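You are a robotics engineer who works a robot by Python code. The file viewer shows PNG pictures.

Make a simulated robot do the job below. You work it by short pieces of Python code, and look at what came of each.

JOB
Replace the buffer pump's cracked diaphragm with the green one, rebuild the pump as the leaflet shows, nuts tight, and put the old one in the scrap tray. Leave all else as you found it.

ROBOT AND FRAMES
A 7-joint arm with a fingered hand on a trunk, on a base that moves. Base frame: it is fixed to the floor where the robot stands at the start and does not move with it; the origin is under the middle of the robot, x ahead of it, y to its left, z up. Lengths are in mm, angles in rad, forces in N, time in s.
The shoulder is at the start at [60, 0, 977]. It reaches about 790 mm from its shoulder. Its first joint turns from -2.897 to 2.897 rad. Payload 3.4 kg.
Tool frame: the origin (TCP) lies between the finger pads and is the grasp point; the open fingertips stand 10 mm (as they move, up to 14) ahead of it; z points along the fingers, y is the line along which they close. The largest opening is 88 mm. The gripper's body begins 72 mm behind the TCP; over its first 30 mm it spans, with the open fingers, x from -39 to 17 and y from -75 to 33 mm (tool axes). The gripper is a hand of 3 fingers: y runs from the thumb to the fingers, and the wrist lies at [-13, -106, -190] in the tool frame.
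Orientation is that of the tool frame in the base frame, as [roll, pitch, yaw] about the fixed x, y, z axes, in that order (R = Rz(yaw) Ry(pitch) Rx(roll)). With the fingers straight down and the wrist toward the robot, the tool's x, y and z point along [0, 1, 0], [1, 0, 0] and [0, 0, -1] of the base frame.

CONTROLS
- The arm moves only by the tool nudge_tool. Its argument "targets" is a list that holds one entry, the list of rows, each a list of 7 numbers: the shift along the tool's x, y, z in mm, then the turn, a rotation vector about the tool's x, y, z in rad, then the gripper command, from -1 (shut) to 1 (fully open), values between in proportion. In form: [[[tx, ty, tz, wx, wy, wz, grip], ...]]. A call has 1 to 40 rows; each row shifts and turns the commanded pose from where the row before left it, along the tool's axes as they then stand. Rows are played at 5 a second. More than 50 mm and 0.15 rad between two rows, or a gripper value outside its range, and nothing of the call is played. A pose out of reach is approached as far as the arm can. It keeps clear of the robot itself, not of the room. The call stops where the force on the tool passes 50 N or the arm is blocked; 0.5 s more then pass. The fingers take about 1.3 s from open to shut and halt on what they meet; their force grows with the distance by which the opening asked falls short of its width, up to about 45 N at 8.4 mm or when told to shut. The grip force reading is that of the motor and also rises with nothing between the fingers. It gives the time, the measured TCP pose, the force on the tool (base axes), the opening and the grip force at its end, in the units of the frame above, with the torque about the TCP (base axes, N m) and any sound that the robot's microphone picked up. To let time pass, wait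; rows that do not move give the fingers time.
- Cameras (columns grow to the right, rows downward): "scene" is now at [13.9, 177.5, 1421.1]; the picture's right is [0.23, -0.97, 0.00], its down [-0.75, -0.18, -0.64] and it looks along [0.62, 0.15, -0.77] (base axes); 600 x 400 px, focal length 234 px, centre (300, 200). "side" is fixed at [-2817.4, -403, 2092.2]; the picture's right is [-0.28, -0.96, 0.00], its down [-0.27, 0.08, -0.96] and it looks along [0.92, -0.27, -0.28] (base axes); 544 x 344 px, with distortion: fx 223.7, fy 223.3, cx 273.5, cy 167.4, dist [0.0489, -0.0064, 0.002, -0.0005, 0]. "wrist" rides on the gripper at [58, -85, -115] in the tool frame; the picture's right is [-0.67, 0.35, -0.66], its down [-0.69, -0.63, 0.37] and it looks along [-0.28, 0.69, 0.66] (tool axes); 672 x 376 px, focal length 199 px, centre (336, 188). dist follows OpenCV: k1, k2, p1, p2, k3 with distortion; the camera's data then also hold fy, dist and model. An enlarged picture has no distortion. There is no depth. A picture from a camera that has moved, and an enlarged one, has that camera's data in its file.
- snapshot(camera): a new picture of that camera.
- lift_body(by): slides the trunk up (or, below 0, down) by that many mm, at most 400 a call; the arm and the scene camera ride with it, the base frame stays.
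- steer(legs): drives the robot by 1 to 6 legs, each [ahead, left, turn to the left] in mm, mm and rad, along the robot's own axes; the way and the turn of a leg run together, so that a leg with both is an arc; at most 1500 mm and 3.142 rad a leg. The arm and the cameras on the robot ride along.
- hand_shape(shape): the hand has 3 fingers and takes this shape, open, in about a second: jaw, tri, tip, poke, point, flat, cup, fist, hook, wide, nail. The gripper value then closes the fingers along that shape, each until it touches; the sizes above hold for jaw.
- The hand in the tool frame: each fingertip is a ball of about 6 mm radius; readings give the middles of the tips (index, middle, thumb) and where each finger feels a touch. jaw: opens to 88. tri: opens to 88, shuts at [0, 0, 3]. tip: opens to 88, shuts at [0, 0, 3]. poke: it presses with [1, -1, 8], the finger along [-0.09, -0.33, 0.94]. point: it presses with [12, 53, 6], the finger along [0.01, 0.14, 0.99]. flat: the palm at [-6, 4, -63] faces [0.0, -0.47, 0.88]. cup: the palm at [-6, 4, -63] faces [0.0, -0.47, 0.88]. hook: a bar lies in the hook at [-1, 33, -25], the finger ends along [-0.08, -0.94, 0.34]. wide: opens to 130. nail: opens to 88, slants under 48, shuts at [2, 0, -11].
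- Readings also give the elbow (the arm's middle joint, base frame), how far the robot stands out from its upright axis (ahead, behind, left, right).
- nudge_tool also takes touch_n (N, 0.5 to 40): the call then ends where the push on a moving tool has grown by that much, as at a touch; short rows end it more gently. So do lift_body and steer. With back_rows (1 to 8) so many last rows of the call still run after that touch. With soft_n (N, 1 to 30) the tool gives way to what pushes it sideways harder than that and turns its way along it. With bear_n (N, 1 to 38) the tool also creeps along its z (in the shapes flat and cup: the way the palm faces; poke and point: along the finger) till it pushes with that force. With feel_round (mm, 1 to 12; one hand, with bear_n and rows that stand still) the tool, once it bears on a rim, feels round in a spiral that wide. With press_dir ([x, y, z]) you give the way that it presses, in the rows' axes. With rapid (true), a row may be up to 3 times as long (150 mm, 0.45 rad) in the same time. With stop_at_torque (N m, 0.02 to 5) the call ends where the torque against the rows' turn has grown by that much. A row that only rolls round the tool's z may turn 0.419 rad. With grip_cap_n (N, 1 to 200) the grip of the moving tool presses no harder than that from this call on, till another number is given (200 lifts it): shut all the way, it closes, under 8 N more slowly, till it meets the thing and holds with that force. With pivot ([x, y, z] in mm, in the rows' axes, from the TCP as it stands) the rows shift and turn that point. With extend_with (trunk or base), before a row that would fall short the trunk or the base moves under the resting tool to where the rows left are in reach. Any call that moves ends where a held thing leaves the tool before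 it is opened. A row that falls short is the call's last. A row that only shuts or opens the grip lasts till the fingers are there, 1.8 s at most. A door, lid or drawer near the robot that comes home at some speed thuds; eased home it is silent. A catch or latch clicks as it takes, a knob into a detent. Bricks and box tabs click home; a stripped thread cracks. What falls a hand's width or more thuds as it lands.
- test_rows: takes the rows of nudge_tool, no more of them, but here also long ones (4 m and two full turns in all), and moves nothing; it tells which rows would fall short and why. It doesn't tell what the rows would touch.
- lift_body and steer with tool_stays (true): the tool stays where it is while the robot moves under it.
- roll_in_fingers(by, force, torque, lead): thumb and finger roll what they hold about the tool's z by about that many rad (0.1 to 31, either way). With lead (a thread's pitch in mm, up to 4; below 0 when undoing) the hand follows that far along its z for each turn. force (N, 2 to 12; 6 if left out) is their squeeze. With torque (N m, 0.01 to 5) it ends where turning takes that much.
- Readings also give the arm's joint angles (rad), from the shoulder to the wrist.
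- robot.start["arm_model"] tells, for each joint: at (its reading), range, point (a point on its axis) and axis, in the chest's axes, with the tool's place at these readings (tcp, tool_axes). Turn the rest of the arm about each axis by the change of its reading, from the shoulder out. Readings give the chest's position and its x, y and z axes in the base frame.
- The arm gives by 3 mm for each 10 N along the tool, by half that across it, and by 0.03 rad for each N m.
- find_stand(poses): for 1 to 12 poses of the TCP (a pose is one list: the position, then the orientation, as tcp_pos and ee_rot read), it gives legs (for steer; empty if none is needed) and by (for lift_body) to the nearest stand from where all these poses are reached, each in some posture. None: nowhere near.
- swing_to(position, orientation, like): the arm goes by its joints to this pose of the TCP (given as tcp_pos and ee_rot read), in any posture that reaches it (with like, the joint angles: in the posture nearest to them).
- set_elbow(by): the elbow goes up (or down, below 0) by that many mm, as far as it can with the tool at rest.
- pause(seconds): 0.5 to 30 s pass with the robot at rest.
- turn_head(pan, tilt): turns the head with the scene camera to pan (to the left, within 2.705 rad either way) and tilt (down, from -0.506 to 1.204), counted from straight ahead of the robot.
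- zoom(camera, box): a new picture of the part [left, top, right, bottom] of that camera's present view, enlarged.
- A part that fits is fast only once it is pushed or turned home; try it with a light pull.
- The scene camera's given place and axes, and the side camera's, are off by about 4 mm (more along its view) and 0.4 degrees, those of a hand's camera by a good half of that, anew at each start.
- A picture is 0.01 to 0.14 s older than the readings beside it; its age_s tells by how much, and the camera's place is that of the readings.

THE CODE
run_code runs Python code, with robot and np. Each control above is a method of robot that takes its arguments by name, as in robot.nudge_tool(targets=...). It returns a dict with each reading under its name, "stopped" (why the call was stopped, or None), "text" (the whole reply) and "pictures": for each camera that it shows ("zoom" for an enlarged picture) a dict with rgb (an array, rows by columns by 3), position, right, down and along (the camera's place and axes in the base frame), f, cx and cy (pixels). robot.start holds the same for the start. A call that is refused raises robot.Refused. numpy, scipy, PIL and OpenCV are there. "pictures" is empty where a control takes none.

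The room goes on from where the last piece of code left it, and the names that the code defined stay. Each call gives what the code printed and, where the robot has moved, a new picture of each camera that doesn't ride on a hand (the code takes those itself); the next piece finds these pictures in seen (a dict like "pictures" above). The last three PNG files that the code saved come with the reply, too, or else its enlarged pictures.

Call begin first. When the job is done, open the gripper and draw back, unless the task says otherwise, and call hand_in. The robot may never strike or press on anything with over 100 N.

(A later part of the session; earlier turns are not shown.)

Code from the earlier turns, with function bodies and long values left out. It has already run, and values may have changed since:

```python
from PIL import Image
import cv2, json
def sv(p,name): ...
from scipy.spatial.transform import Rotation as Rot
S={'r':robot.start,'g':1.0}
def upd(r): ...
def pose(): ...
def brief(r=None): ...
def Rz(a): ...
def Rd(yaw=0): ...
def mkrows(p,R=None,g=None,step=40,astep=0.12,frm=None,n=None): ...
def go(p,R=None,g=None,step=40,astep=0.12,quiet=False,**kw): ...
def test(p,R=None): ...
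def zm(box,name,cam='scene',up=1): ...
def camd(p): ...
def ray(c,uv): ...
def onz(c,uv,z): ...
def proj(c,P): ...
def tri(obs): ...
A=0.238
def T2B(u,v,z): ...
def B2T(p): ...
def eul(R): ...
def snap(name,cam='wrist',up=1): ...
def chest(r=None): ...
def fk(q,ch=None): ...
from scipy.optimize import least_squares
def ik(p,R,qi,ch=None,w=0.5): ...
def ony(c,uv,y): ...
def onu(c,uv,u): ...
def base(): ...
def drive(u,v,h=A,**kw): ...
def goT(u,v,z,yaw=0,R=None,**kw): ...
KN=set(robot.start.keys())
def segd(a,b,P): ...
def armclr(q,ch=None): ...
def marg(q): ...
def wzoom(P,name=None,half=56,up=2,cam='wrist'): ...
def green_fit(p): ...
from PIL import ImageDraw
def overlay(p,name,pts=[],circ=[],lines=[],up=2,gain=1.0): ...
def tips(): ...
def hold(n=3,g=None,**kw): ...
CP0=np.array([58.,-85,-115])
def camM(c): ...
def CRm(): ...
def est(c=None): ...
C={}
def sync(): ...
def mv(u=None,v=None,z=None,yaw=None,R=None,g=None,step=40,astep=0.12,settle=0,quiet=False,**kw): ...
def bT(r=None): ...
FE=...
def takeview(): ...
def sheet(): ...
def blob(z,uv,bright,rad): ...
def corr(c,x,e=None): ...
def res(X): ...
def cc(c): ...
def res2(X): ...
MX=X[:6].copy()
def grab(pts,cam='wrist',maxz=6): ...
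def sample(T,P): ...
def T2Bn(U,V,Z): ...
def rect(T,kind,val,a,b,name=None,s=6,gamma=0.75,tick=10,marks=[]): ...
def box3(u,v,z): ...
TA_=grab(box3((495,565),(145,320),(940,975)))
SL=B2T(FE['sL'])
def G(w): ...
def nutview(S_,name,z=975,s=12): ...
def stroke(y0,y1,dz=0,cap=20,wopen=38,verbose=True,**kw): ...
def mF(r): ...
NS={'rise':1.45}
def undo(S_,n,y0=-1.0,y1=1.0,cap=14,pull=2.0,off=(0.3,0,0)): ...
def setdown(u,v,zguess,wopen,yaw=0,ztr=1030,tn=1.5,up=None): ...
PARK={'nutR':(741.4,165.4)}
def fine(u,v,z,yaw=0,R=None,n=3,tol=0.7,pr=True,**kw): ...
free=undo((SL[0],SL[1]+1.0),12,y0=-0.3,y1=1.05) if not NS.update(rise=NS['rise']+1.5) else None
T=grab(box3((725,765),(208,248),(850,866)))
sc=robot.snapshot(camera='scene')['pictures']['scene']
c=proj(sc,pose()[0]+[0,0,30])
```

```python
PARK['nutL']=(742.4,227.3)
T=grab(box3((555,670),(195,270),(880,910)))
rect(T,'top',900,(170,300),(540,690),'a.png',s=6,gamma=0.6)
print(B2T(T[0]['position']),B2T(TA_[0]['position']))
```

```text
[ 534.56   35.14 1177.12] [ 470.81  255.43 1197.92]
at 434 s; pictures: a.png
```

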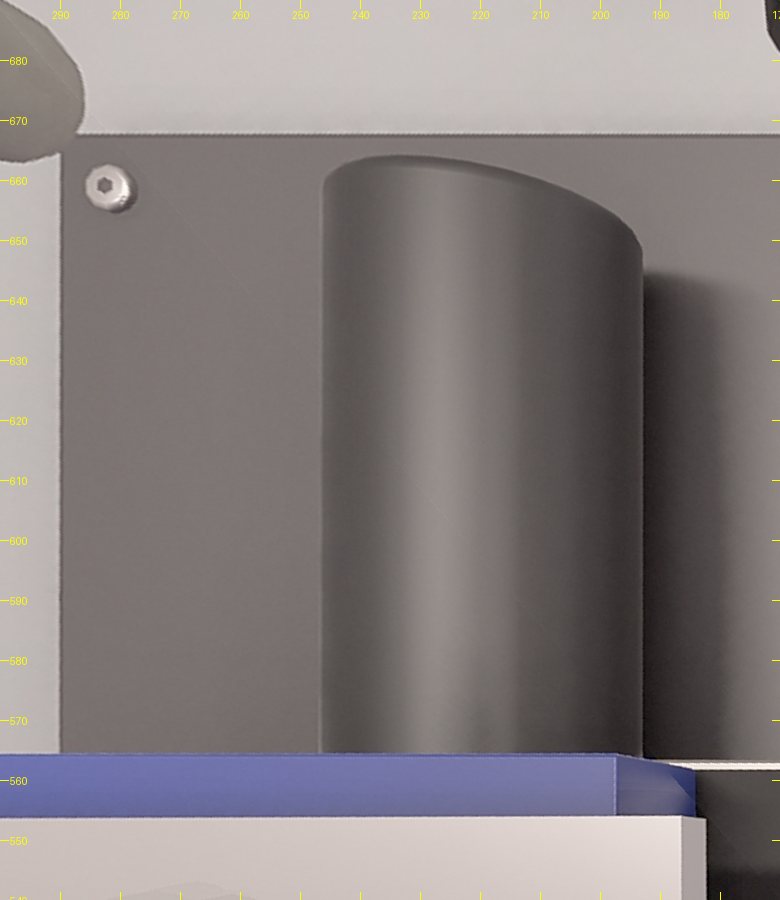

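```python
PC=(FE['sL']+FE['sR'])/2; PC[2]=0; PSI=-0.0024
RP=Rz(A+PSI)   # pump frame axes: x inward, y left, z up ; origin PC (z=0)
def find_screw(T,P,rng=3.0):
    s=10; g=np.arange(-9*s,9*s+1)/s; X,Y=np.meshgrid(g,g); Q=P+np.stack([X,Y,0*X],-1)
    im=sample(T,Q).mean(2); k=np.arange(-40,41)/s; rr=np.hypot(*np.meshgrid(k,k))
    K=np.where(rr<1.45,-1/(rr<1.45).sum(),0)+np.where((rr>1.9)&(rr<3.3),1/((rr>1.9)&(rr<3.3)).sum(),0)
    f=cv2.filter2D(im.astype('float32'),-1,K.astype('float32')); f[np.hypot(X,Y)>rng]=-1e3
    j,i=np.unravel_index(f.argmax(),f.shape); sc_=f[j,i]
    w=np.clip(f-0.85*sc_,0,None); 
    if sc_<20: return None,sc_
    return P+np.array([(w*X).sum()/w.sum(),(w*Y).sum()/w.sum(),0]),sc_
def shiftT(T,e):
    out=[]
    for c in T:
        M=Rot.from_rotvec(e[3:]/1000).as_matrix()@camM(c); d=dict(c); d.update(position=np.array(c['position'])+e[:3],right=M[:,0],down=M[:,1],along=M[:,2]); out.append(d)
    return out
def screwtiles(c0):
    out=[]
    for k in ('FL','FR','BL','BR'):
        x,y=proj(c0,FE[k])
        if 8<x<664 and 8<y<368 and (FE[k]-c0['position'])@c0['along']>0:
            x=np.clip(x,56,616);y=np.clip(y,31.34,376-31.34)
            out.append(cc(robot.zoom(camera='wrist',box=[float(x-56),float(y-31.33),float(x+56),float(y+31.33)])['pictures']['zoom']))
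    return out
def fixcam(T,pr=True):
    T=T+screwtiles(T[0]); ob=[]
    for k in ('FL','FR','BL','BR'):
        Q,sc_=find_screw(T,FE[k])
        if Q is not None: ob.append((k,proj(T[0],Q),sc_))
    def f(e):
        c=shiftT(T[:1],e)[0]; return np.r_[np.concatenate([(proj(c,FE[k])-uv)/0.06 for k,uv,_ in ob]) if ob else [],e[:3]/0.6,e[3:]/1.3]
    s=least_squares(f,np.zeros(6),loss='soft_l1',f_scale=2)
    if pr: print('fix',[(k,round(float(x))) for k,_,x in ob],'e',B2T(s.x[:3]).round(2),B2T(s.x[3:]).round(1),'res',np.abs(s.fun[:-6]).max().round(1) if ob else None)
    return shiftT(T,s.x)
def edge_meas(T,segs,win,ds=2.5):
    o=T[0]['position']; M=[]
    for si,(a,b) in enumerate(segs):
        Ln=np.linalg.norm(b-a); d=(b-a)/Ln; n=max(2,int(Ln/ds))
        t=(np.arange(n)+.5)/n; P=a+t[:,None]*(b-a); N=np.cross(d,P-o); N/=np.linalg.norm(N,axis=1)[:,None]
        w=np.arange(-win,win+.01,0.04); al=np.linspace(-1,1,7)*min(1.0,Ln/n/2)
        Q=P[:,None,None,:]+w[None,:,None,None]*N[:,None,None,:]+al[None,None,:,None]*d
        im=sample(T,Q.reshape(n,-1,3)).reshape(n,len(w),len(al),3); ok=(im.sum(-1)>0).all((1,2))
        im=np.sqrt(np.clip(im,0,None)).mean(2)
        gr=np.linalg.norm(gaussian_filter1d(im,3,axis=1,order=1),axis=2)
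        for i in range(n):
            j=gr[i,3:-3].argmax()+3
            if ok[i] and gr[i,j]>0.035 and 3<j<len(w)-4:
                q=P[i]+w[j]*N[i]; nn=np.cross(d,q-o); nn/=np.linalg.norm(nn); M.append((si,t[i],nn,nn@o,q))
    return M
from scipy.ndimage import gaussian_filter1d
def place(segs,x):
    R=RP@Rot.from_rotvec(np.array(x[3:6])/1000).as_matrix(); t=PC+RP@np.array(x[:3])
    return [(t+R@np.array(a,float),t+R@np.array(b,float)) for a,b in segs]
def fit(Ts,model,x0,sig,wins=(2.5,1.2,0.6),pr=True,name=None):
    x=np.array(x0,float); x0=np.array(x0,float); sig=np.array(sig,float)
    for win in wins:
        Ms=[edge_meas(T,model(x),win) for T in Ts]; MM=sum(Ms,[])
        si=np.array([m[0] for m in MM]);tt=np.array([m[1] for m in MM])[:,None];NN=np.array([m[2] for m in MM]);dd=np.array([m[3] for m in MM])
        def f(x):
            sg=np.array(model(x)); P=sg[si,0]*(1-tt)+sg[si,1]*tt; return (P*NN).sum(1)-dd
        for fs in (win/3,0.12):
            s=least_squares(lambda x:np.r_[f(x),0.1*(x-x0)/sig],x,loss='cauchy',f_scale=fs,x_scale=np.minimum(sig,10)); x=s.x
    r=f(x)
    if pr: print('inl %d/%d'%((np.abs(r)<0.2).sum(),len(r)),'per edge',[(int((np.abs(r[si==k])<0.25).sum()),round(float(np.median(r[si==k])),2) if (si==k).any() else None) for k in range(len(model(x)))])
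    return x
def drawfit(T,segs,name,pad=8,sc=5,gamma=0.7):
    c=T[0]; uv=proj(c,np.array(segs).reshape(-1,3)); lo=uv.min(0)-pad; hi=uv.max(0)+pad; sc=min(sc,1300/(hi[0]-lo[0]),1000/(hi[1]-lo[1]))
    X,Y=np.meshgrid(lo[0]+(np.arange(int((hi[0]-lo[0])*sc))+.5)/sc,lo[1]+(np.arange(int((hi[1]-lo[1])*sc))+.5)/sc)
    P=c['position']+100*(c['along']+((X-c['cx'])/c['f'])[...,None]*c['right']+((Y-c['cy'])/c['f'])[...,None]*c['down'])
    im=Image.fromarray((255*(np.clip(sample(T,P),0,255)/255)**gamma).astype('uint8')); d=ImageDraw.Draw(im)
    for a,b in segs:
        p=(proj(c,np.array([a,b]))-lo)*sc; n=max(2,int(np.linalg.norm(p[1]-p[0])/8))
        for t in np.linspace(0,1,n): q=p[0]+t*(p[1]-p[0]); d.ellipse([q[0]-1,q[1]-1,q[0]+1,q[1]+1],fill='red')
    im.save(name)
mv(560,200,1060,yaw=0,astep=0.14,g=G(76),quiet=True)
fine(529,232.8,1000)
TC_=fixcam(grab(box3((497,560),(150,315),(898,975))))
def m_blue(W,L,H):  # origin: centre of the bottom face
    w,l=W/2,L/2
    return [((-w,l-1,H),(-w,-l+1,H)),((-w,l-1,0),(-w,-l+1,0)),((-w,l,1),(-w,l,H-1)),((-w,-l,1),(-w,-l,H-1)),((-w+1,l,H),(-w+9,l,H)),((-w+1,-l,H),(-w+9,-l,H)),((w,l-1,H),(w,-l+1,H))]
def m_clamp(W,L,H):
    w,l=W/2,L/2
    return [((-w,l-1,H),(-w,-l+1,H)),((w,l-1,H),(w,-l+1,H)),((-w+1,l,H),(w-1,l,H)),((-w+1,-l,H),(w-1,-l,H)),((-w,l-1,0),(-w,l-12,0))]
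drawfit(TC_,place(m_blue(57,132,20),[0,0,933.7,0,0,0])+place(m_clamp(40,156,6),[0,0,953.7,0,0,0]),'a.png')
```

```text
fine [527.86 232.93 999.05] rv [-1.  0. -0.]
fix [('FL', 126), ('FR', 130), ('BL', 84), ('BR', 81)] e [ 0.51 -0.48  0.44] [-0.4  0.1 -2. ] res 0.4
at 440 s; pictures: scene, side, a.png
```

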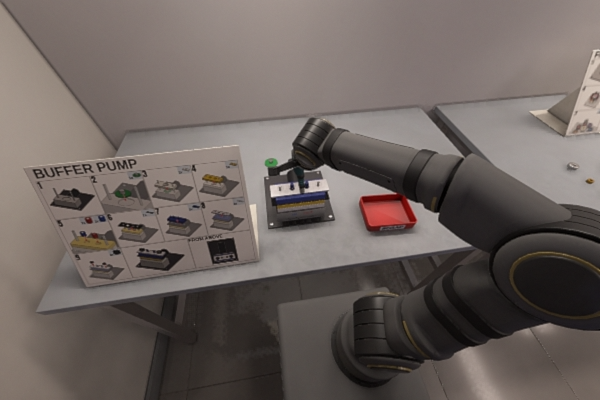

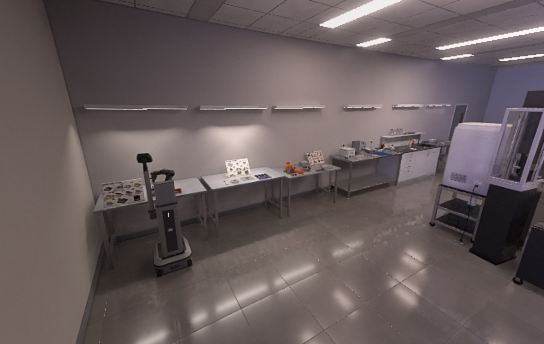

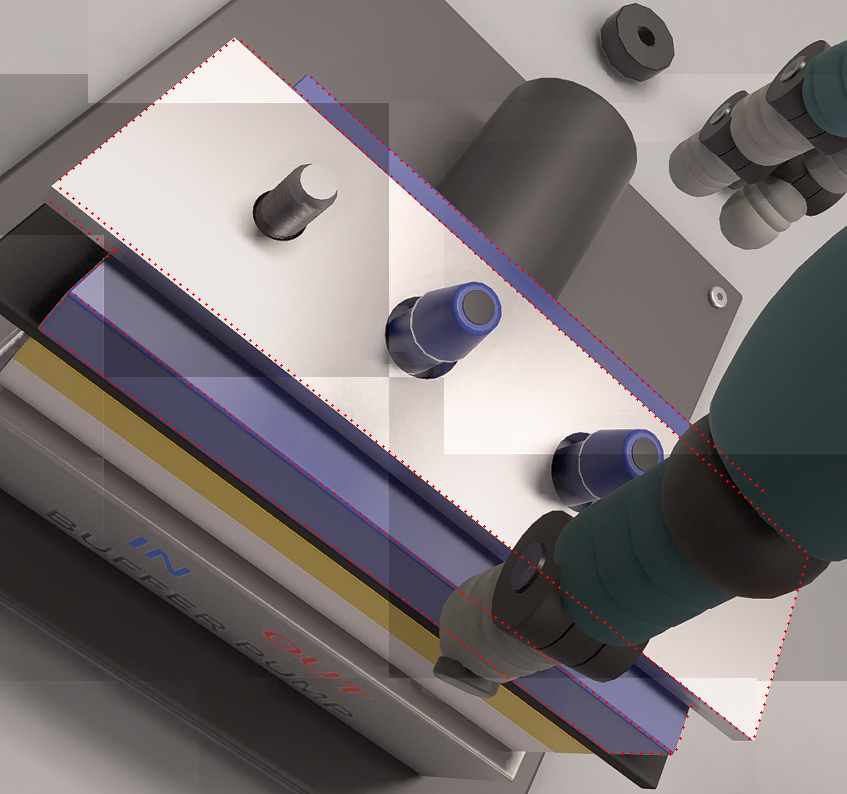

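```python
def grab(pts,cam='wrist',maxz=6,ov=10):
    c=robot.snapshot(camera=cam)['pictures'][cam]; H,W=c['rgb'].shape[:2]
    if cam=='wrist': est(c)
    f=cc if cam=='wrist' else (lambda x:x)
    uv=proj(f(c),np.array(pts)); lo=np.clip(uv.min(0)-3,0,[W,H]); hi=np.clip(uv.max(0)+3,0,[W,H])
    w,h=W/maxz,H/maxz; nx=max(1,int(np.ceil((hi[0]-lo[0]-ov)/(w-ov)))); ny=max(1,int(np.ceil((hi[1]-lo[1]-ov)/(h-ov)))); T=[f(c)]
    for i in range(nx):
        for j in range(ny):
            x=np.clip((lo[0]+hi[0])/2+(i-(nx-1)/2)*(w-ov),w/2,W-w/2); y=np.clip((lo[1]+hi[1])/2+(j-(ny-1)/2)*(h-ov),h/2,H-h/2)
            T.append(f(robot.zoom(camera=cam,box=[float(x-w/2),float(y-h/2),float(x+w/2),float(y+h/2)])['pictures']['zoom']))
    return T
def sample1(T,Q):
    """Q: n x m x 3; each row comes from one tile"""
    out=np.zeros(Q.shape,'float32'); best=np.zeros(len(Q))
    for z in T[1:]:
        uv=proj(z,Q); H,W=z['rgb'].shape[:2]; mg=np.minimum(np.minimum(uv[...,0],W-uv[...,0]),np.minimum(uv[...,1],H-uv[...,1])).min(1)-1.5
        ok=mg>best
        if ok.any():
            if 'f32' not in z: z['f32']=np.asarray(z['rgb']).astype('float32')
            im=cv2.remap(z['f32'],(uv[...,0]-.5).astype('float32'),(uv[...,1]-.5).astype('float32'),cv2.INTER_CUBIC); out[ok]=np.maximum(im[ok],0.01); best[ok]=mg[ok]
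    return out
def edge_meas(T,segs,win,ds=2.0):
    o=T[0]['position']; M=[]
    for si,(a,b) in enumerate(segs):
        Ln=np.linalg.norm(b-a); d=(b-a)/Ln; n=max(1,int(Ln/ds))
        t=(np.arange(n)+.5)/n; P=a+t[:,None]*(b-a); N=np.cross(d,P-o); N/=np.linalg.norm(N,axis=1)[:,None]
        w=np.arange(-win-.15,win+.16,0.04); al=np.linspace(-1,1,7)*min(1.0,Ln/n/2)
        Q=P[:,None,None,:]+w[None,:,None,None]*N[:,None,None,:]+al[None,None,:,None]*d
        im=sample1(T,Q.reshape(n,-1,3)).reshape(n,len(w),len(al),3); ok=(im.sum(-1)>0).all((1,2))
        im=np.sqrt(np.clip(im,0,None)).mean(2)
        gr=np.linalg.norm(gaussian_filter1d(im,3,axis=1,order=1),axis=2)
        for i in range(n):
            j=gr[i,3:-3].argmax()+3
            if ok[i] and gr[i,j]>0.035 and 3<j<len(w)-4:
                q=P[i]+w[j]*N[i]; nn=np.cross(d,q-o); nn/=np.linalg.norm(nn); M.append((si,t[i],nn,nn@o,q))
    return M
mv(z=946.8,step=6,touch_n=3,settle=2); fine(529.3,232.8,946.8)
TD_=fixcam(grab(box3((497,560),(150,315),(898,975))))
xb=fit([TC_,TD_],lambda x:place(m_blue(*x[6:9]),x),[0,0,933.7,0,0,0,57,132,20],[2,2,2,.1,.1,10,2,2,2]); print(xb)
xc=fit([TC_,TD_],lambda x:place(m_clamp(*x[6:9]),x),[0,0,953.7,0,0,0,40,156,6],[2,2,2,.1,.1,10,2,2,2]); print(xc)
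drawfit(TD_,place(m_blue(*xb[6:]),xb)+place(m_clamp(*xc[6:]),xc),'a.png')
```

```text
t 442.9  uvz [525.9 234.  946.6] rv [-2  0 -1] F [-0.   0.3 -0.2] T [-0.   -0.01  0.01] w 76.0 ff 0.2 cz 989.6 
fine [529.91 233.06 946.82] rv [-1.  1. -2.]
fix [('FL', 128), ('FR', 133), ('BL', 74)] e [ 0.78 -0.38 -0.27] [-0.4  0.1 -1.5] res 0.3
inl 312/381 per edge [(96, -0.06), (109, 0.03), (20, -0.01), (18, 0.05), (8, -0.01), (8, -0.05), (80, 0.02)]
[ -0.03   0.19 928.58  -0.01   0.02  -1.93  57.24 131.77  25.4 ]
inl 293/310 per edge [(122, -0.01), (95, -0.01), (36, -0.01), (31, -0.01), (10, -0.01)]
[ -0.43   0.22 954.34  -0.01   0.01   5.13  40.   155.71   5.91]
at 444 s; pictures: scene, side, a.png
```

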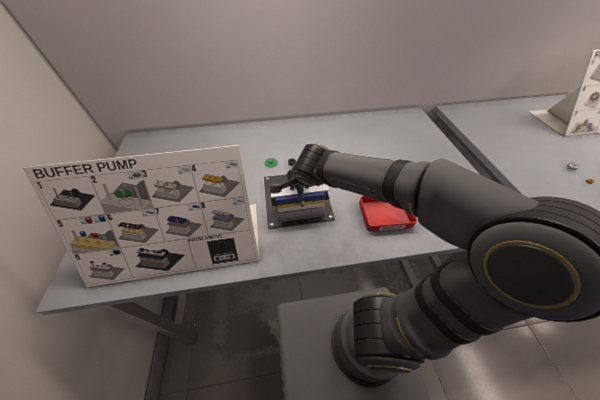

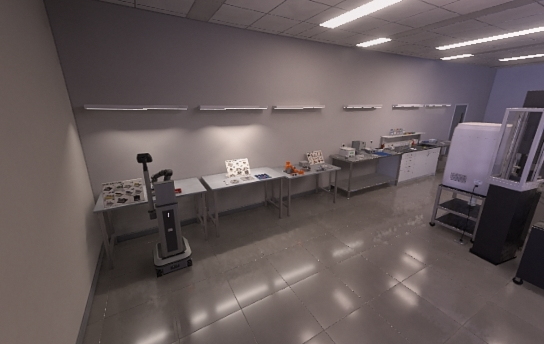

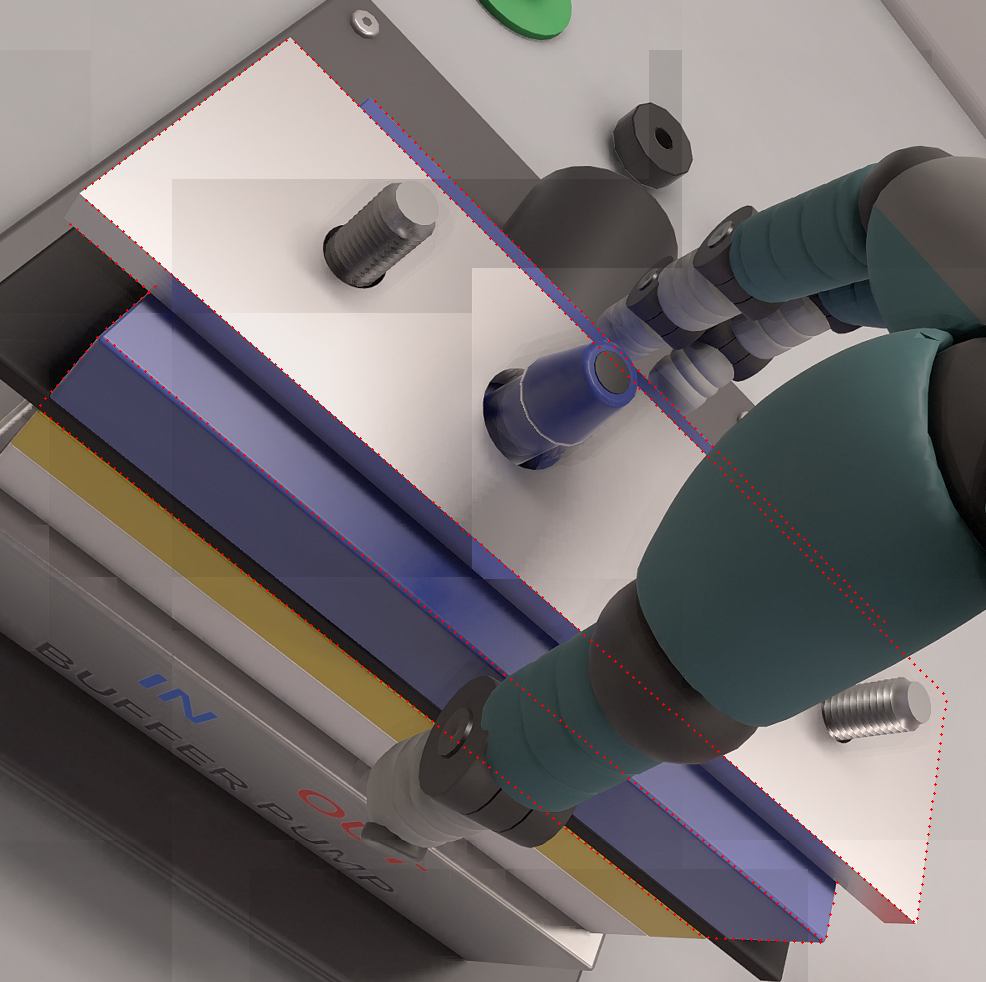

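```python
xb=fit([TC_,TD_],lambda x:place(m_blue(*x[6:9]),x),[0,0.2,934.2,0,0,-2,57.2,131.8,20],[2,2,2,.1,.1,10,2,2,2],wins=(0.7,0.5)); print(xb)
DB=xb[6:].copy(); DC=xc[6:].copy(); XB0=xb[:6].copy(); XC0=xc[:6].copy()
def tcp_from(c):
    M=camM(c)@Rot.from_rotvec(-MX[3:]/1000).as_matrix(); pos=np.array(c['position'])-M@MX[:3]; R=M@CRm().T; return pos-R@CP0,R
SIG=[3,3,3,30,30,30]
def lookA(xb0,xc0,name=None,wins=(1.5,0.8,0.5)):
    T=fixcam(grab(box3((497,560),(150,315),(xb0[2],xb0[2]+28))),pr=False)
    xc=fit([T],lambda x:place(m_clamp(*DC),x),xc0,SIG,wins=wins,pr=False)
    x1=np.array(xb0)+(xc-xc0); R=Rot.from_rotvec((xc-xc0)[3:]/1000); x1[:3]+=R.apply([0,0,-20])-[0,0,-20]
    xb=fit([T],lambda x:place(m_blue(*DB),x),x1,SIG,wins=(0.8,0.5),pr=False)
    p,R=tcp_from(T[0]); print('blue',xb.round(2),'clamp',xc.round(2),'tcp',B2T(p).round(2))
    if name: drawfit(T,place(m_blue(*DB),xb)+place(m_clamp(*DC),xc),name)
    return xb,xc,T
hold(1,g=G(62)); hold(1,g=-1,grip_cap_n=20); hold(4); bT(); print(S['r']['fingertips'])
xb,xc,T=lookA(XB0,XC0)
r=mv(z=952,step=1.5,touch_n=8,settle=3)
xb,xc,T=lookA(xb+[0,0,4,0,0,0],xc+[0,0,4,0,0,0],'a.png',wins=(2.5,1.2,0.5))
```

```text
inl 297/373 per edge [(99, -0.03), (100, 0.01), (18, 0.0), (18, 0.05), (5, 0.0), (8, -0.03), (78, 0.02)]
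[ -0.01   0.18 933.41  -0.02   0.02  -2.18  57.25 131.79  20.54]
t 448.0  uvz [530.4 232.7 948.1] rv [-2 -2 -1] F [-1.2  0.2  2.4] T [-0.01 -0.06  0.01] w 42.3 ff 20.2 cz 989.3 ['touch: [[4.9, 27.8, 2.6], [-11.2, 27.8, 6.4], [1.0, -30.2, 2.2]]']
[[4.5, 27.3, 2.1], [-8.6, 29.0, 3.5], [1.5, -30.0, 3.1]]
blue [  0.75  -0.67 933.3   -3.88  -3.35  -3.55] clamp [ -0.31  -0.39 954.28  -2.65  -1.11  10.49] tcp [530.32 233.04 947.56]
t 449.6  uvz [529.9 231.9 950.9] rv [-1  0 -3] F [-2.2  0.6 -3.1] T [ 0.01 -0.04  0.02] w 40.6 ff 20.2 cz 989.3 ['touch: [[4.7, 28.8, 4.1], [-9.2, 27.7, 5.2], [0.9, -30.0, 3.4]]']
blue [  0.8   -0.67 934.42  -8.9    1.5   -3.88] clamp [ -0.36  -0.23 955.41  -7.2    4.13  13.15] tcp [531.2  232.81 950.46]
at 450 s; pictures: scene, side, a.png
```

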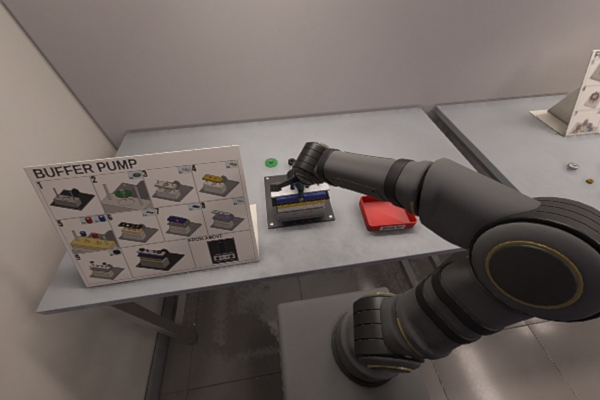

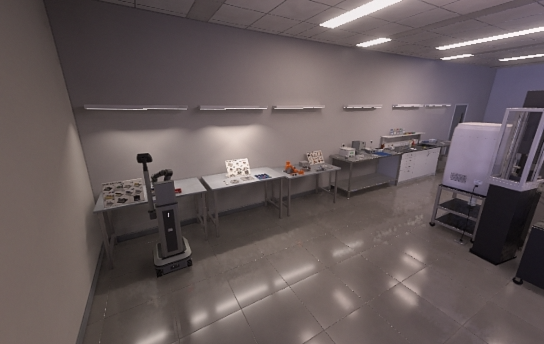

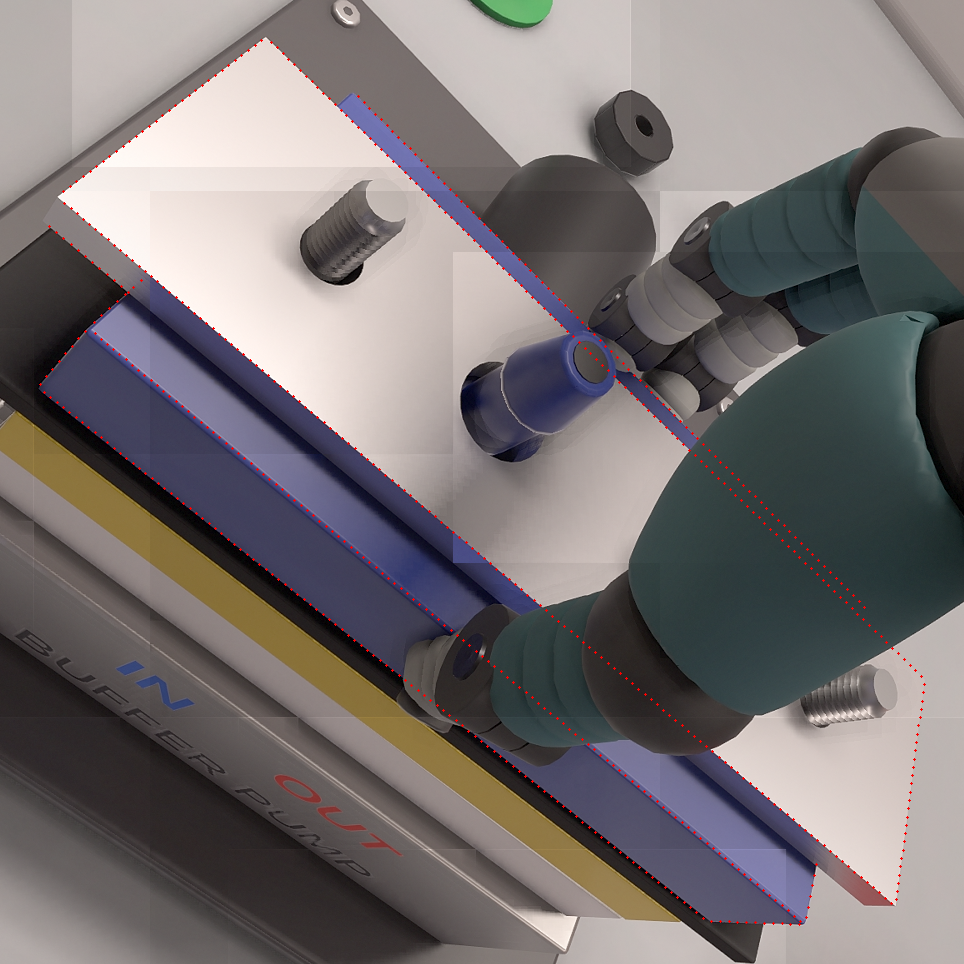

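```python
def rel(du=0,dv=0,dz=0,drot=None,**kw):
    c=B2T(C['p'])+[du,dv,dz]; R=C['R'] if drot is None else Rot.from_rotvec(T2B(*drot)/1000).as_matrix()@C['R']
    return mv(*c,R=R,**kw)
for k in range(5):
    r=rel(-0.6*xb[0],-0.6*xb[1],10,step=2,touch_n=7,settle=3)
    if r['stopped']: break
    d=np.array([0,0,10,0,0,0]); xb,xc,T=lookA(xb+d,xc+d,wins=(3,1.2,0.5))
drawfit(T,place(m_blue(*DB),xb)+place(m_clamp(*DC),xc),'a.png',pad=30)
```

```text
t 451.6  uvz [531.3 232.9 961.5] rv [-2  2 -3] F [ 0.4  0.8 -3. ] T [ 0.   -0.04 -0.02] w 40.9 ff 20.0 cz 989.3 ['touch: [[5.3, 28.0, 2.9], [-10.4, 27.7, 6.9], [-0.1, -29.7, 3.3]]']
blue [ -0.17  -0.04 943.68  33.02 -24.61  -0.76] clamp [ -0.93  -0.44 964.69  36.85 -16.72  -0.04] tcp [529.71 232.55 960.81]
t 453.6  uvz [528.9 234.2 971.7] rv [-2  2 -3] F [ 0.8  0.2 -2.7] T [ 0.01 -0.02 -0.02] w 40.9 ff 19.9 cz 989.3 ['touch: [[5.2, 28.2, 2.8], [-11.4, 27.8, 7.5], [0.7, -30.3, 3.1]]']
blue [ -0.     0.71 954.96  42.51 -28.19   1.82] clamp [ -0.7    0.16 976.04  47.5  -17.69   5.81] tcp [529.7  233.39 972.35]
t 455.6  uvz [528.9 230.6 983.5] rv [-2  0 -1] F [ 0.1  0.1 -2.8] T [-0.02  0.    0.04] w 40.9 ff 20.3 cz 989.3 ['touch: [[5.1, 27.9, 3.0], [-10.6, 28.2, 7.3], [1.4, -29.2, 2.5]]']
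blue [  0.55  -0.5  964.71  45.19 -23.49  -9.19] clamp [  0.01  -1.1  985.77  52.32 -11.02  -5.15] tcp [530.26 231.86 982.11]
t 457.6  uvz [528.6 231.9 992.9] rv [-1  2 -1] F [ 0.5 -1.  -3. ] T [0.02 0.03 0.01] w 40.9 ff 20.6 cz 989.1 ['touch: [[5.5, 28.1, 2.6], [-10.9, 27.6, 7.8], [-0.2, -30.2, 3.7]]']
blue [ -0.36   0.73 975.    66.46 -31.78  -5.81] clamp [ -1.15  -0.49 996.05  76.22 -18.66  -0.99] tcp [529.15 232.79 992.52]
t 459.6  uvz [ 530.1  232.5 1004. ] rv [-2  2 -1] F [ 0.2 -0.1 -2.8] T [-0.01  0.02  0.04] w 40.9 ff 19.9 cz 989.1 ['touch: [[5.0, 28.1, 3.5], [-11.1, 28.0, 6.6], [0.4, -30.0, 3.8]]']
blue [  0.53   0.53 985.62  59.93 -29.15 -11.08] clamp [  -0.24   -0.45 1006.75   67.71  -18.57   -6.78] tcp [ 530.08  232.62 1003.22]
at 460 s; pictures: scene, side, a.png
```

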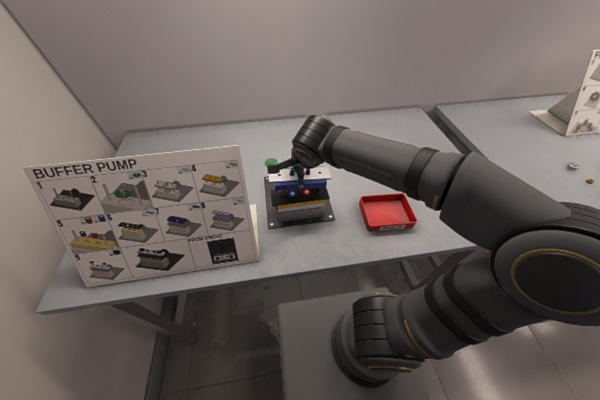

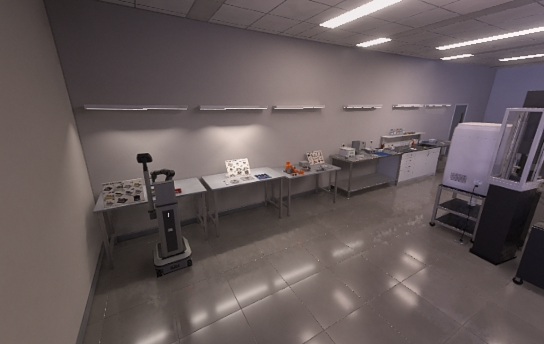

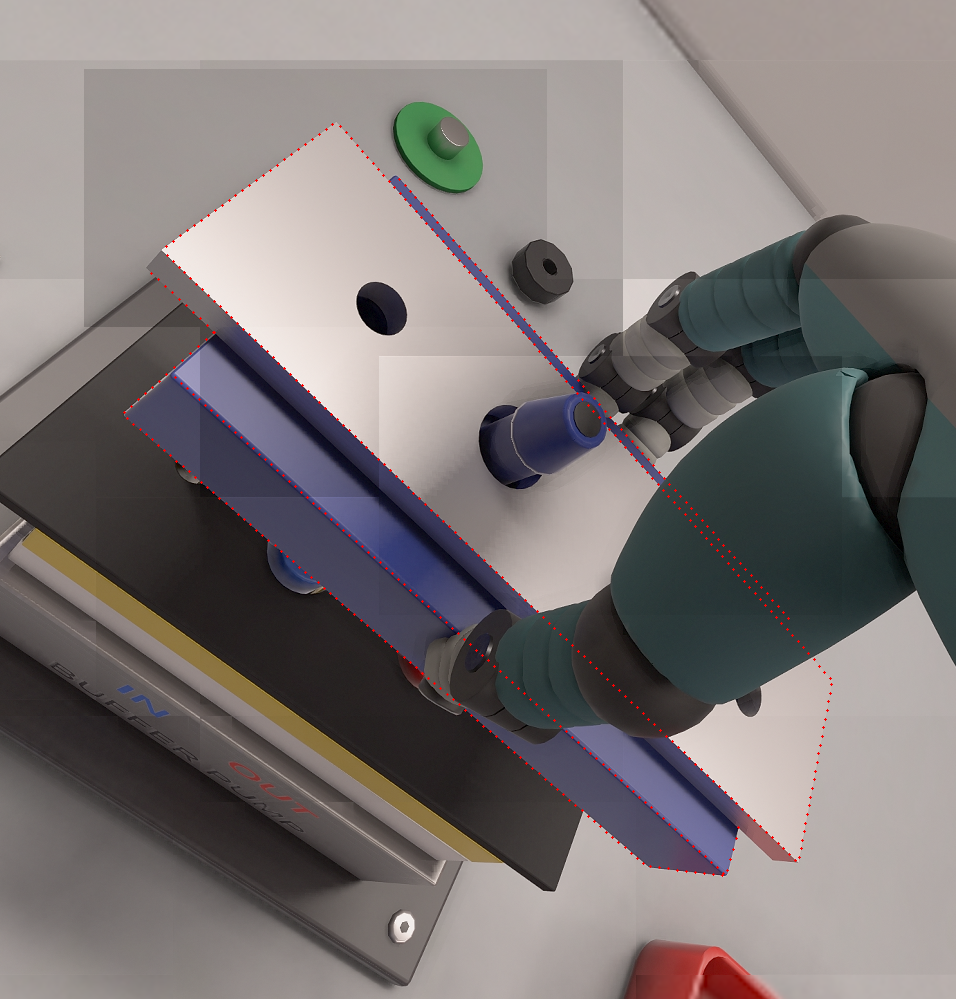

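```python
rel(dz=20,drot=(-40,20,0),step=8,quiet=True)
mv(600,120,1025,step=12,quiet=True); mv(750,15,990,step=12,quiet=True); mv(z=880,step=10,settle=3)
r=mv(z=855,step=1,touch_n=3.5); hold(4); bT()
T=grab(box3((715,785),(-65,95),(850,878)))
def tofit(u,v,z): d=RP.T@(T2B(u,v,z)-PC); return np.r_[d,0,0,0]
x0=tofit(750,14,850)
xb=fit([T],lambda x:place(m_blue(*DB),x),x0,SIG,wins=(3,1.5,0.6)); print(xb)
drawfit(T,place(m_blue(*DB),xb),'a.png',pad=30)
```

```text
t 470.0  uvz [750.   15.5 879.9] rv [-40  20  -2] F [ 0.1 -0.2 -3. ] T [-0.01  0.01  0.  ] w 40.6 ff 20.1 cz 988.4 ['touch: [[5.8, 27.6, 2.9], [-9.4, 28.9, 7.5], [1.8, -30.4, 2.8]]']
t 474.1 stopped in row 18: the force on the tool changed by as much as was ask uvz [749.   13.2 866.6] rv [-40  18  -2] F [-0.6 -0.7 -1.5] T [-0.01 -0.01  0.  ] w 40.4 ff 19.8 cz 988.4 ['touch: [[5.4, 28.2, 3.1], [-10.9, 27.0, 8.1], [1.7, -29.9, 2.9]]']
t 475.0  uvz [749.5  15.2 865.8] rv [-40  18  -2] F [ 0.2  0.1 -1.7] T [ 0.02 -0.06  0.04] w 40.4 ff 20.0 cz 988.4 ['touch: [[4.6, 28.5, 2.7], [-11.2, 28.4, 9.1], [1.0, -29.9, 3.4]]']
inl 170/189 per edge [(54, 0.03), (57, -0.05), (9, -0.0), (9, 0.04), (3, -0.08), (4, 0.01), (40, -0.01)]
[ 219.9  -216.79  848.37   -6.34   -7.08   -9.06]
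at 475 s; pictures: scene, side, a.png
```

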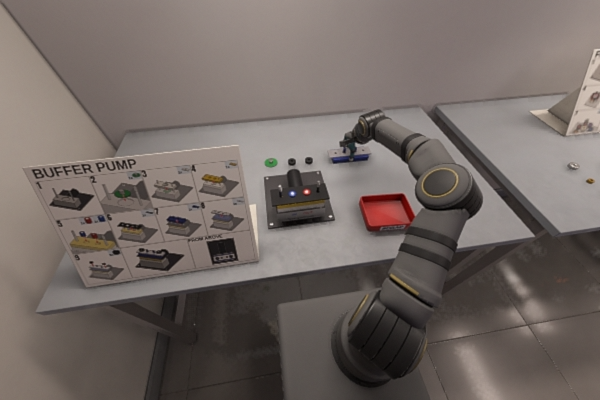

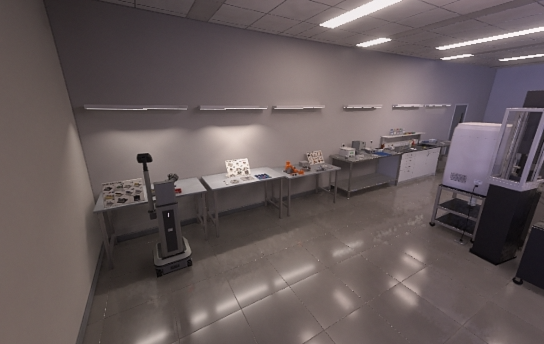

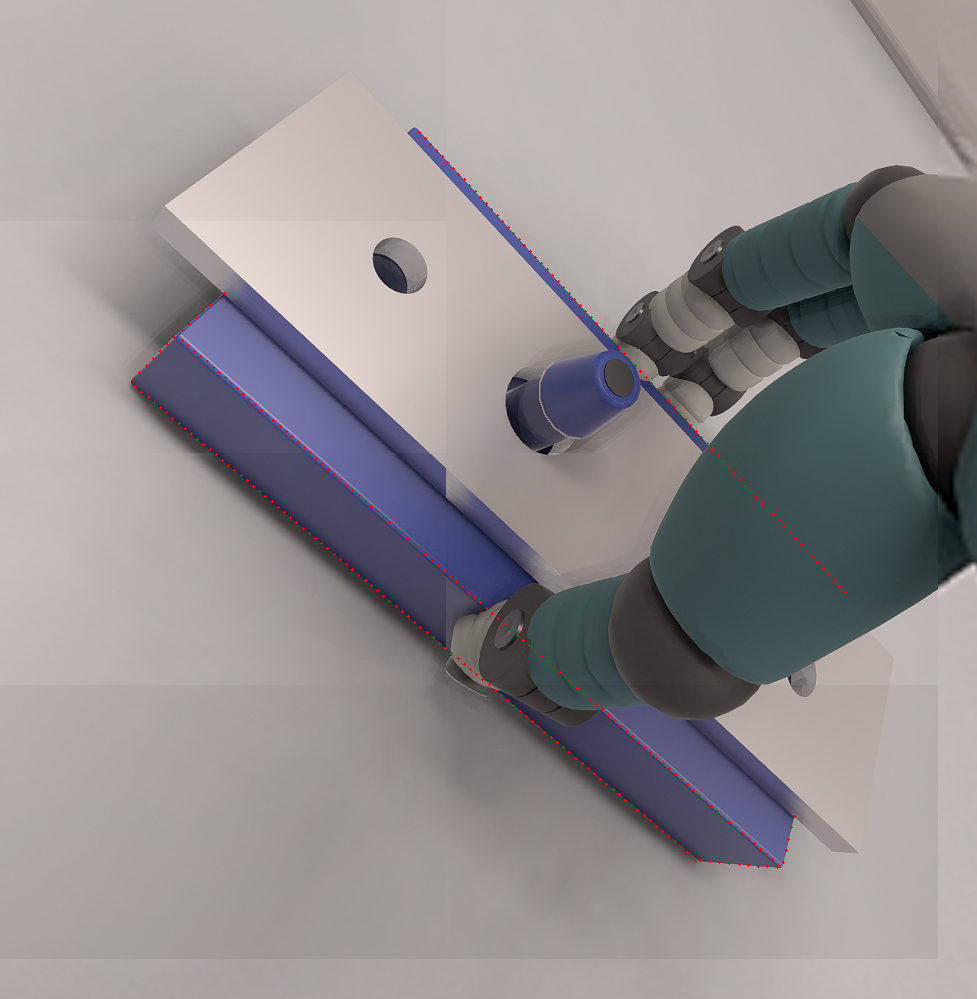

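```python
rel(dz=-1,settle=3)
hold(1,g=G(56)); hold(1,g=G(76)); hold(2); 
mv(z=930,R=Rd(A),step=10,settle=2,quiet=True)
T=grab(box3((715,785),(-65,95),(850,878)))
xb=fit([T],lambda x:place(m_blue(*DB),x),xb,SIG,wins=(2,1,0.6),pr=False); xc=fit([T],lambda x:place(m_clamp(*DC),x),xb+[0,0,21,0,0,0],[3,3,1,5,5,30],wins=(2.5,1,0.6)); print(xb,xc)
PARK['A']=xb.copy()
mv(z=1040,quiet=True); mv(560,190,1040,quiet=True); fine(550,215,1020)
TE_=fixcam(grab(box3((497,562),(150,315),(898,975))))
rect(TE_,'top',933.5,(140,325),(485,575),'a.png',gamma=0.6)
sc=robot.snapshot(camera='scene')['pictures']['scene']; c=proj(sc,T2B(529,232,930)); zm(list(np.r_[c-[50,33],c+[50,33]]),'b.png',up=2)
```

```text
t 475.9  uvz [749.5  15.2 865.8] rv [-40  18  -2] F [ 0.4  0.2 -1.7] T [-0.02 -0.03  0.  ] w 40.4 ff 19.8 cz 988.4 ['touch: [[5.2, 28.7, 2.3], [-11.2, 28.0, 7.5], [1.6, -30.1, 3.6]]']
inl 161/169 per edge [(65, -0.01), (59, -0.0), (18, 0.0), (16, -0.0), (5, 0.04)]
[ 219.4  -217.98  848.66    1.21   -7.74   -6.7 ] [ 219.37 -217.53  869.52   -1.2    -1.09   -8.12]
fine [ 549.19  216.2  1019.37] rv [ 1. -0. -1.]
fix [('FL', 128), ('FR', 133), ('BL', 96), ('BR', 89)] e [ 0.58 -1.03  0.77] [-0.3 -0.8 -0.9] res 0.7
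at 487 s; pictures: scene, side, a.png, b.png
```

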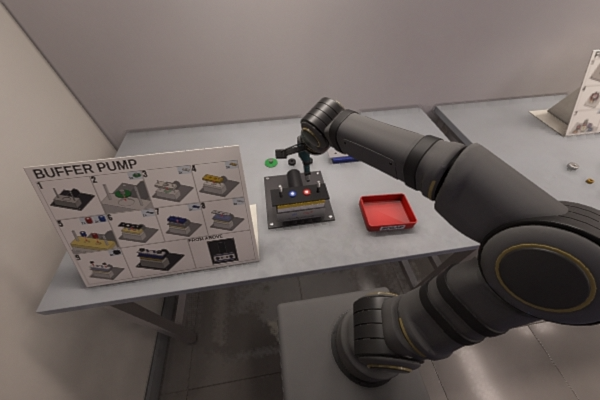

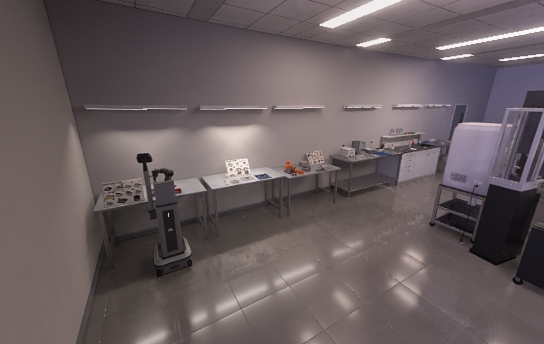

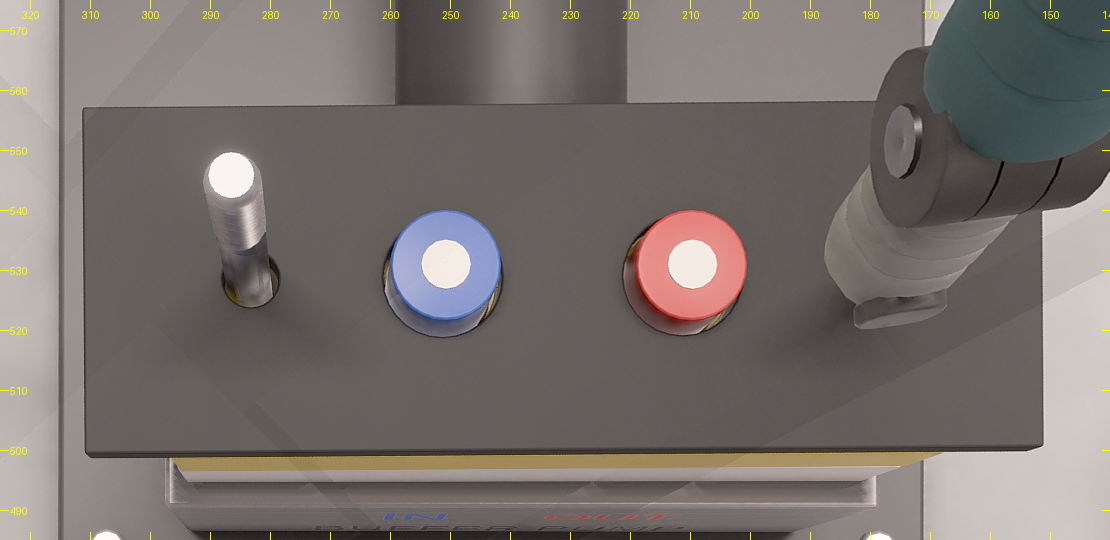

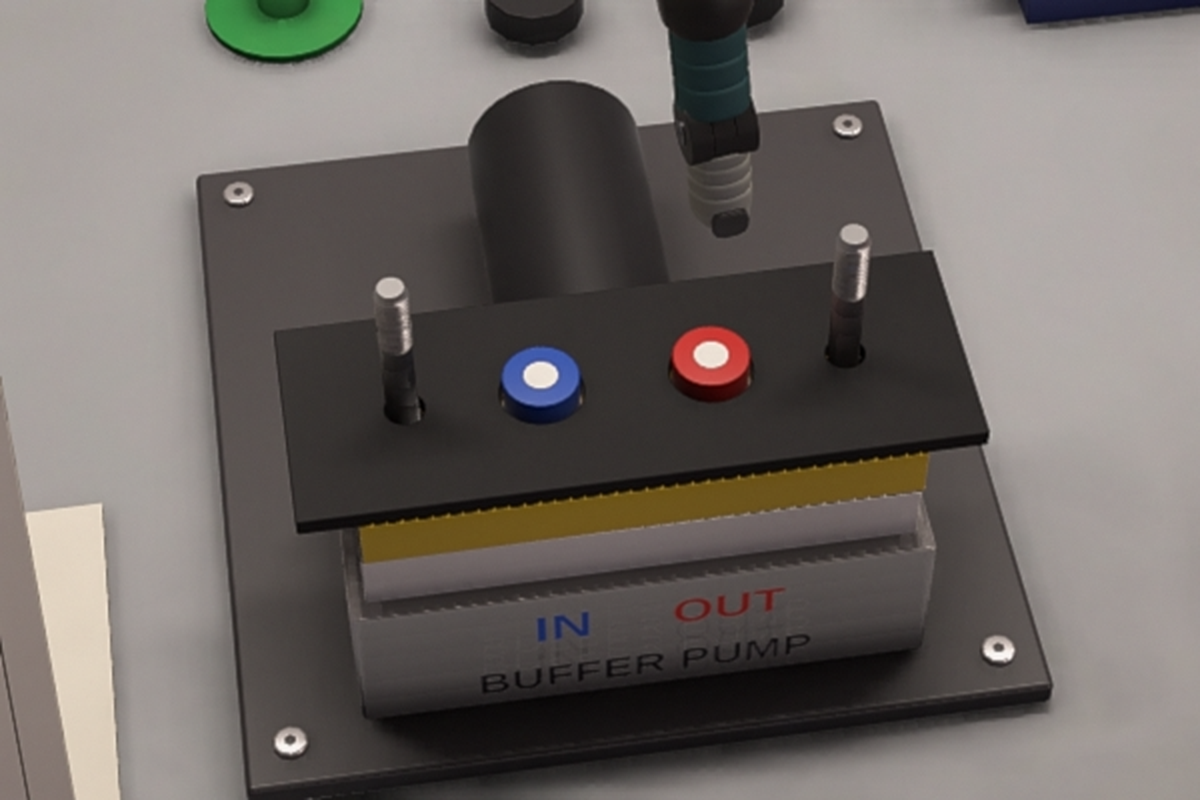

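```python
def sub(segs,d,z0):
    R=Rz(d[2]/1000); t=np.array([d[0],d[1],z0]); return [(t+R@np.array(a,float),t+R@np.array(b,float)) for a,b in segs]
def m_B(x,D):
    W,L,Hw,Hy,Wg,Lg,Hg=D; w,l=W/2,L/2
    wh=[((-w,l-1,0),(-w,-l+1,0)),((-w,l,1),(-w,l,Hw-1)),((-w,-l,1),(-w,-l,Hw-1))]
    ye=[((-w,l-1,0),(-w,-l+1,0)),((-w,l,1),(-w,l,Hy-2)),((-w,-l,1),(-w,-l,Hy-2))]
    w,l=Wg/2,Lg/2
    ga=[((w,l-1,Hg),(w,-l+1,Hg)),((-w+1,l,Hg),(w-1,l,Hg)),((-w+1,-l,Hg),(w-1,-l,Hg)),((-w,l-1,0),(-w,-l+1,0)),((-w,l-1,Hg),(-w,-l+1,Hg))]
    return place(sub(wh,[0,0,0],0)+sub(ye,x[6:9],Hw)+sub(ga,x[9:12],Hw+Hy),x)
mv(529,231,1000,g=G(74),quiet=True); fine(529,231,985); TF_=fixcam(grab(box3((497,562),(150,315),(898,935))))
mv(z=930,step=6,touch_n=3,settle=2); fine(529.3,231,924)
TG_=fixcam(grab(box3((497,562),(150,315),(898,935))))
x=fit([TE_,TF_,TG_],lambda x:m_B(x,x[12:]),[0,0,898.5,0,0,0, 0,0,0, -0.3,-0.5,-8, 57.2,132,16,14.2,57.2,160,4.5],[1,1,1,.1,.1,5, .3,.3,3, 1,1,10, .05,1,1,1,1,1,1],wins=(1.2,0.7,0.5)); print(x)
DBB=x[12:].copy(); XBB0=x[:12].copy()
drawfit(TG_,m_B(x,DBB),'a.png',pad=20,gamma=0.55)
```

```text
fine [530.02 231.14 984.2 ] rv [ 0.  5. -1.]
fix [('FL', 113), ('FR', 133), ('BL', 81), ('BR', 81)] e [ 0.7  -0.84 -0.09] [-0.9 -0.6 -0. ] res 0.1
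t 493.1  uvz [528.2 230.6 931.4] rv [-1  5 -1] F [ 0.2 -0.  -0.3] T [ 0.02  0.01 -0.04] w 73.3 ff 0.1 cz 988.1 
fine [528.94 231.97 923.76] rv [ 9.  1. -1.]
fix [('FL', 132), ('FR', 134), ('BL', 72)] e [ 0.88 -0.64 -0.17] [-1.1  0.4  0.2] res 0.3
inl 1148/1218 per edge [(182, 0.0), (20, 0.01), (21, -0.04), (179, 0.01), (10, -0.09), (15, 0.05), (173, -0.01), (81, 0.0), (64, -0.01), (216, -0.0), (215, -0.0)]
[ -0.41   0.1  899.57  -1.72   0.02   3.63  -0.19  -0.34   5.81   0.16
  -0.5    5.39  57.2  131.35  15.97  13.71  57.53 159.47   4.68]
at 496 s; pictures: scene, side, a.png
```

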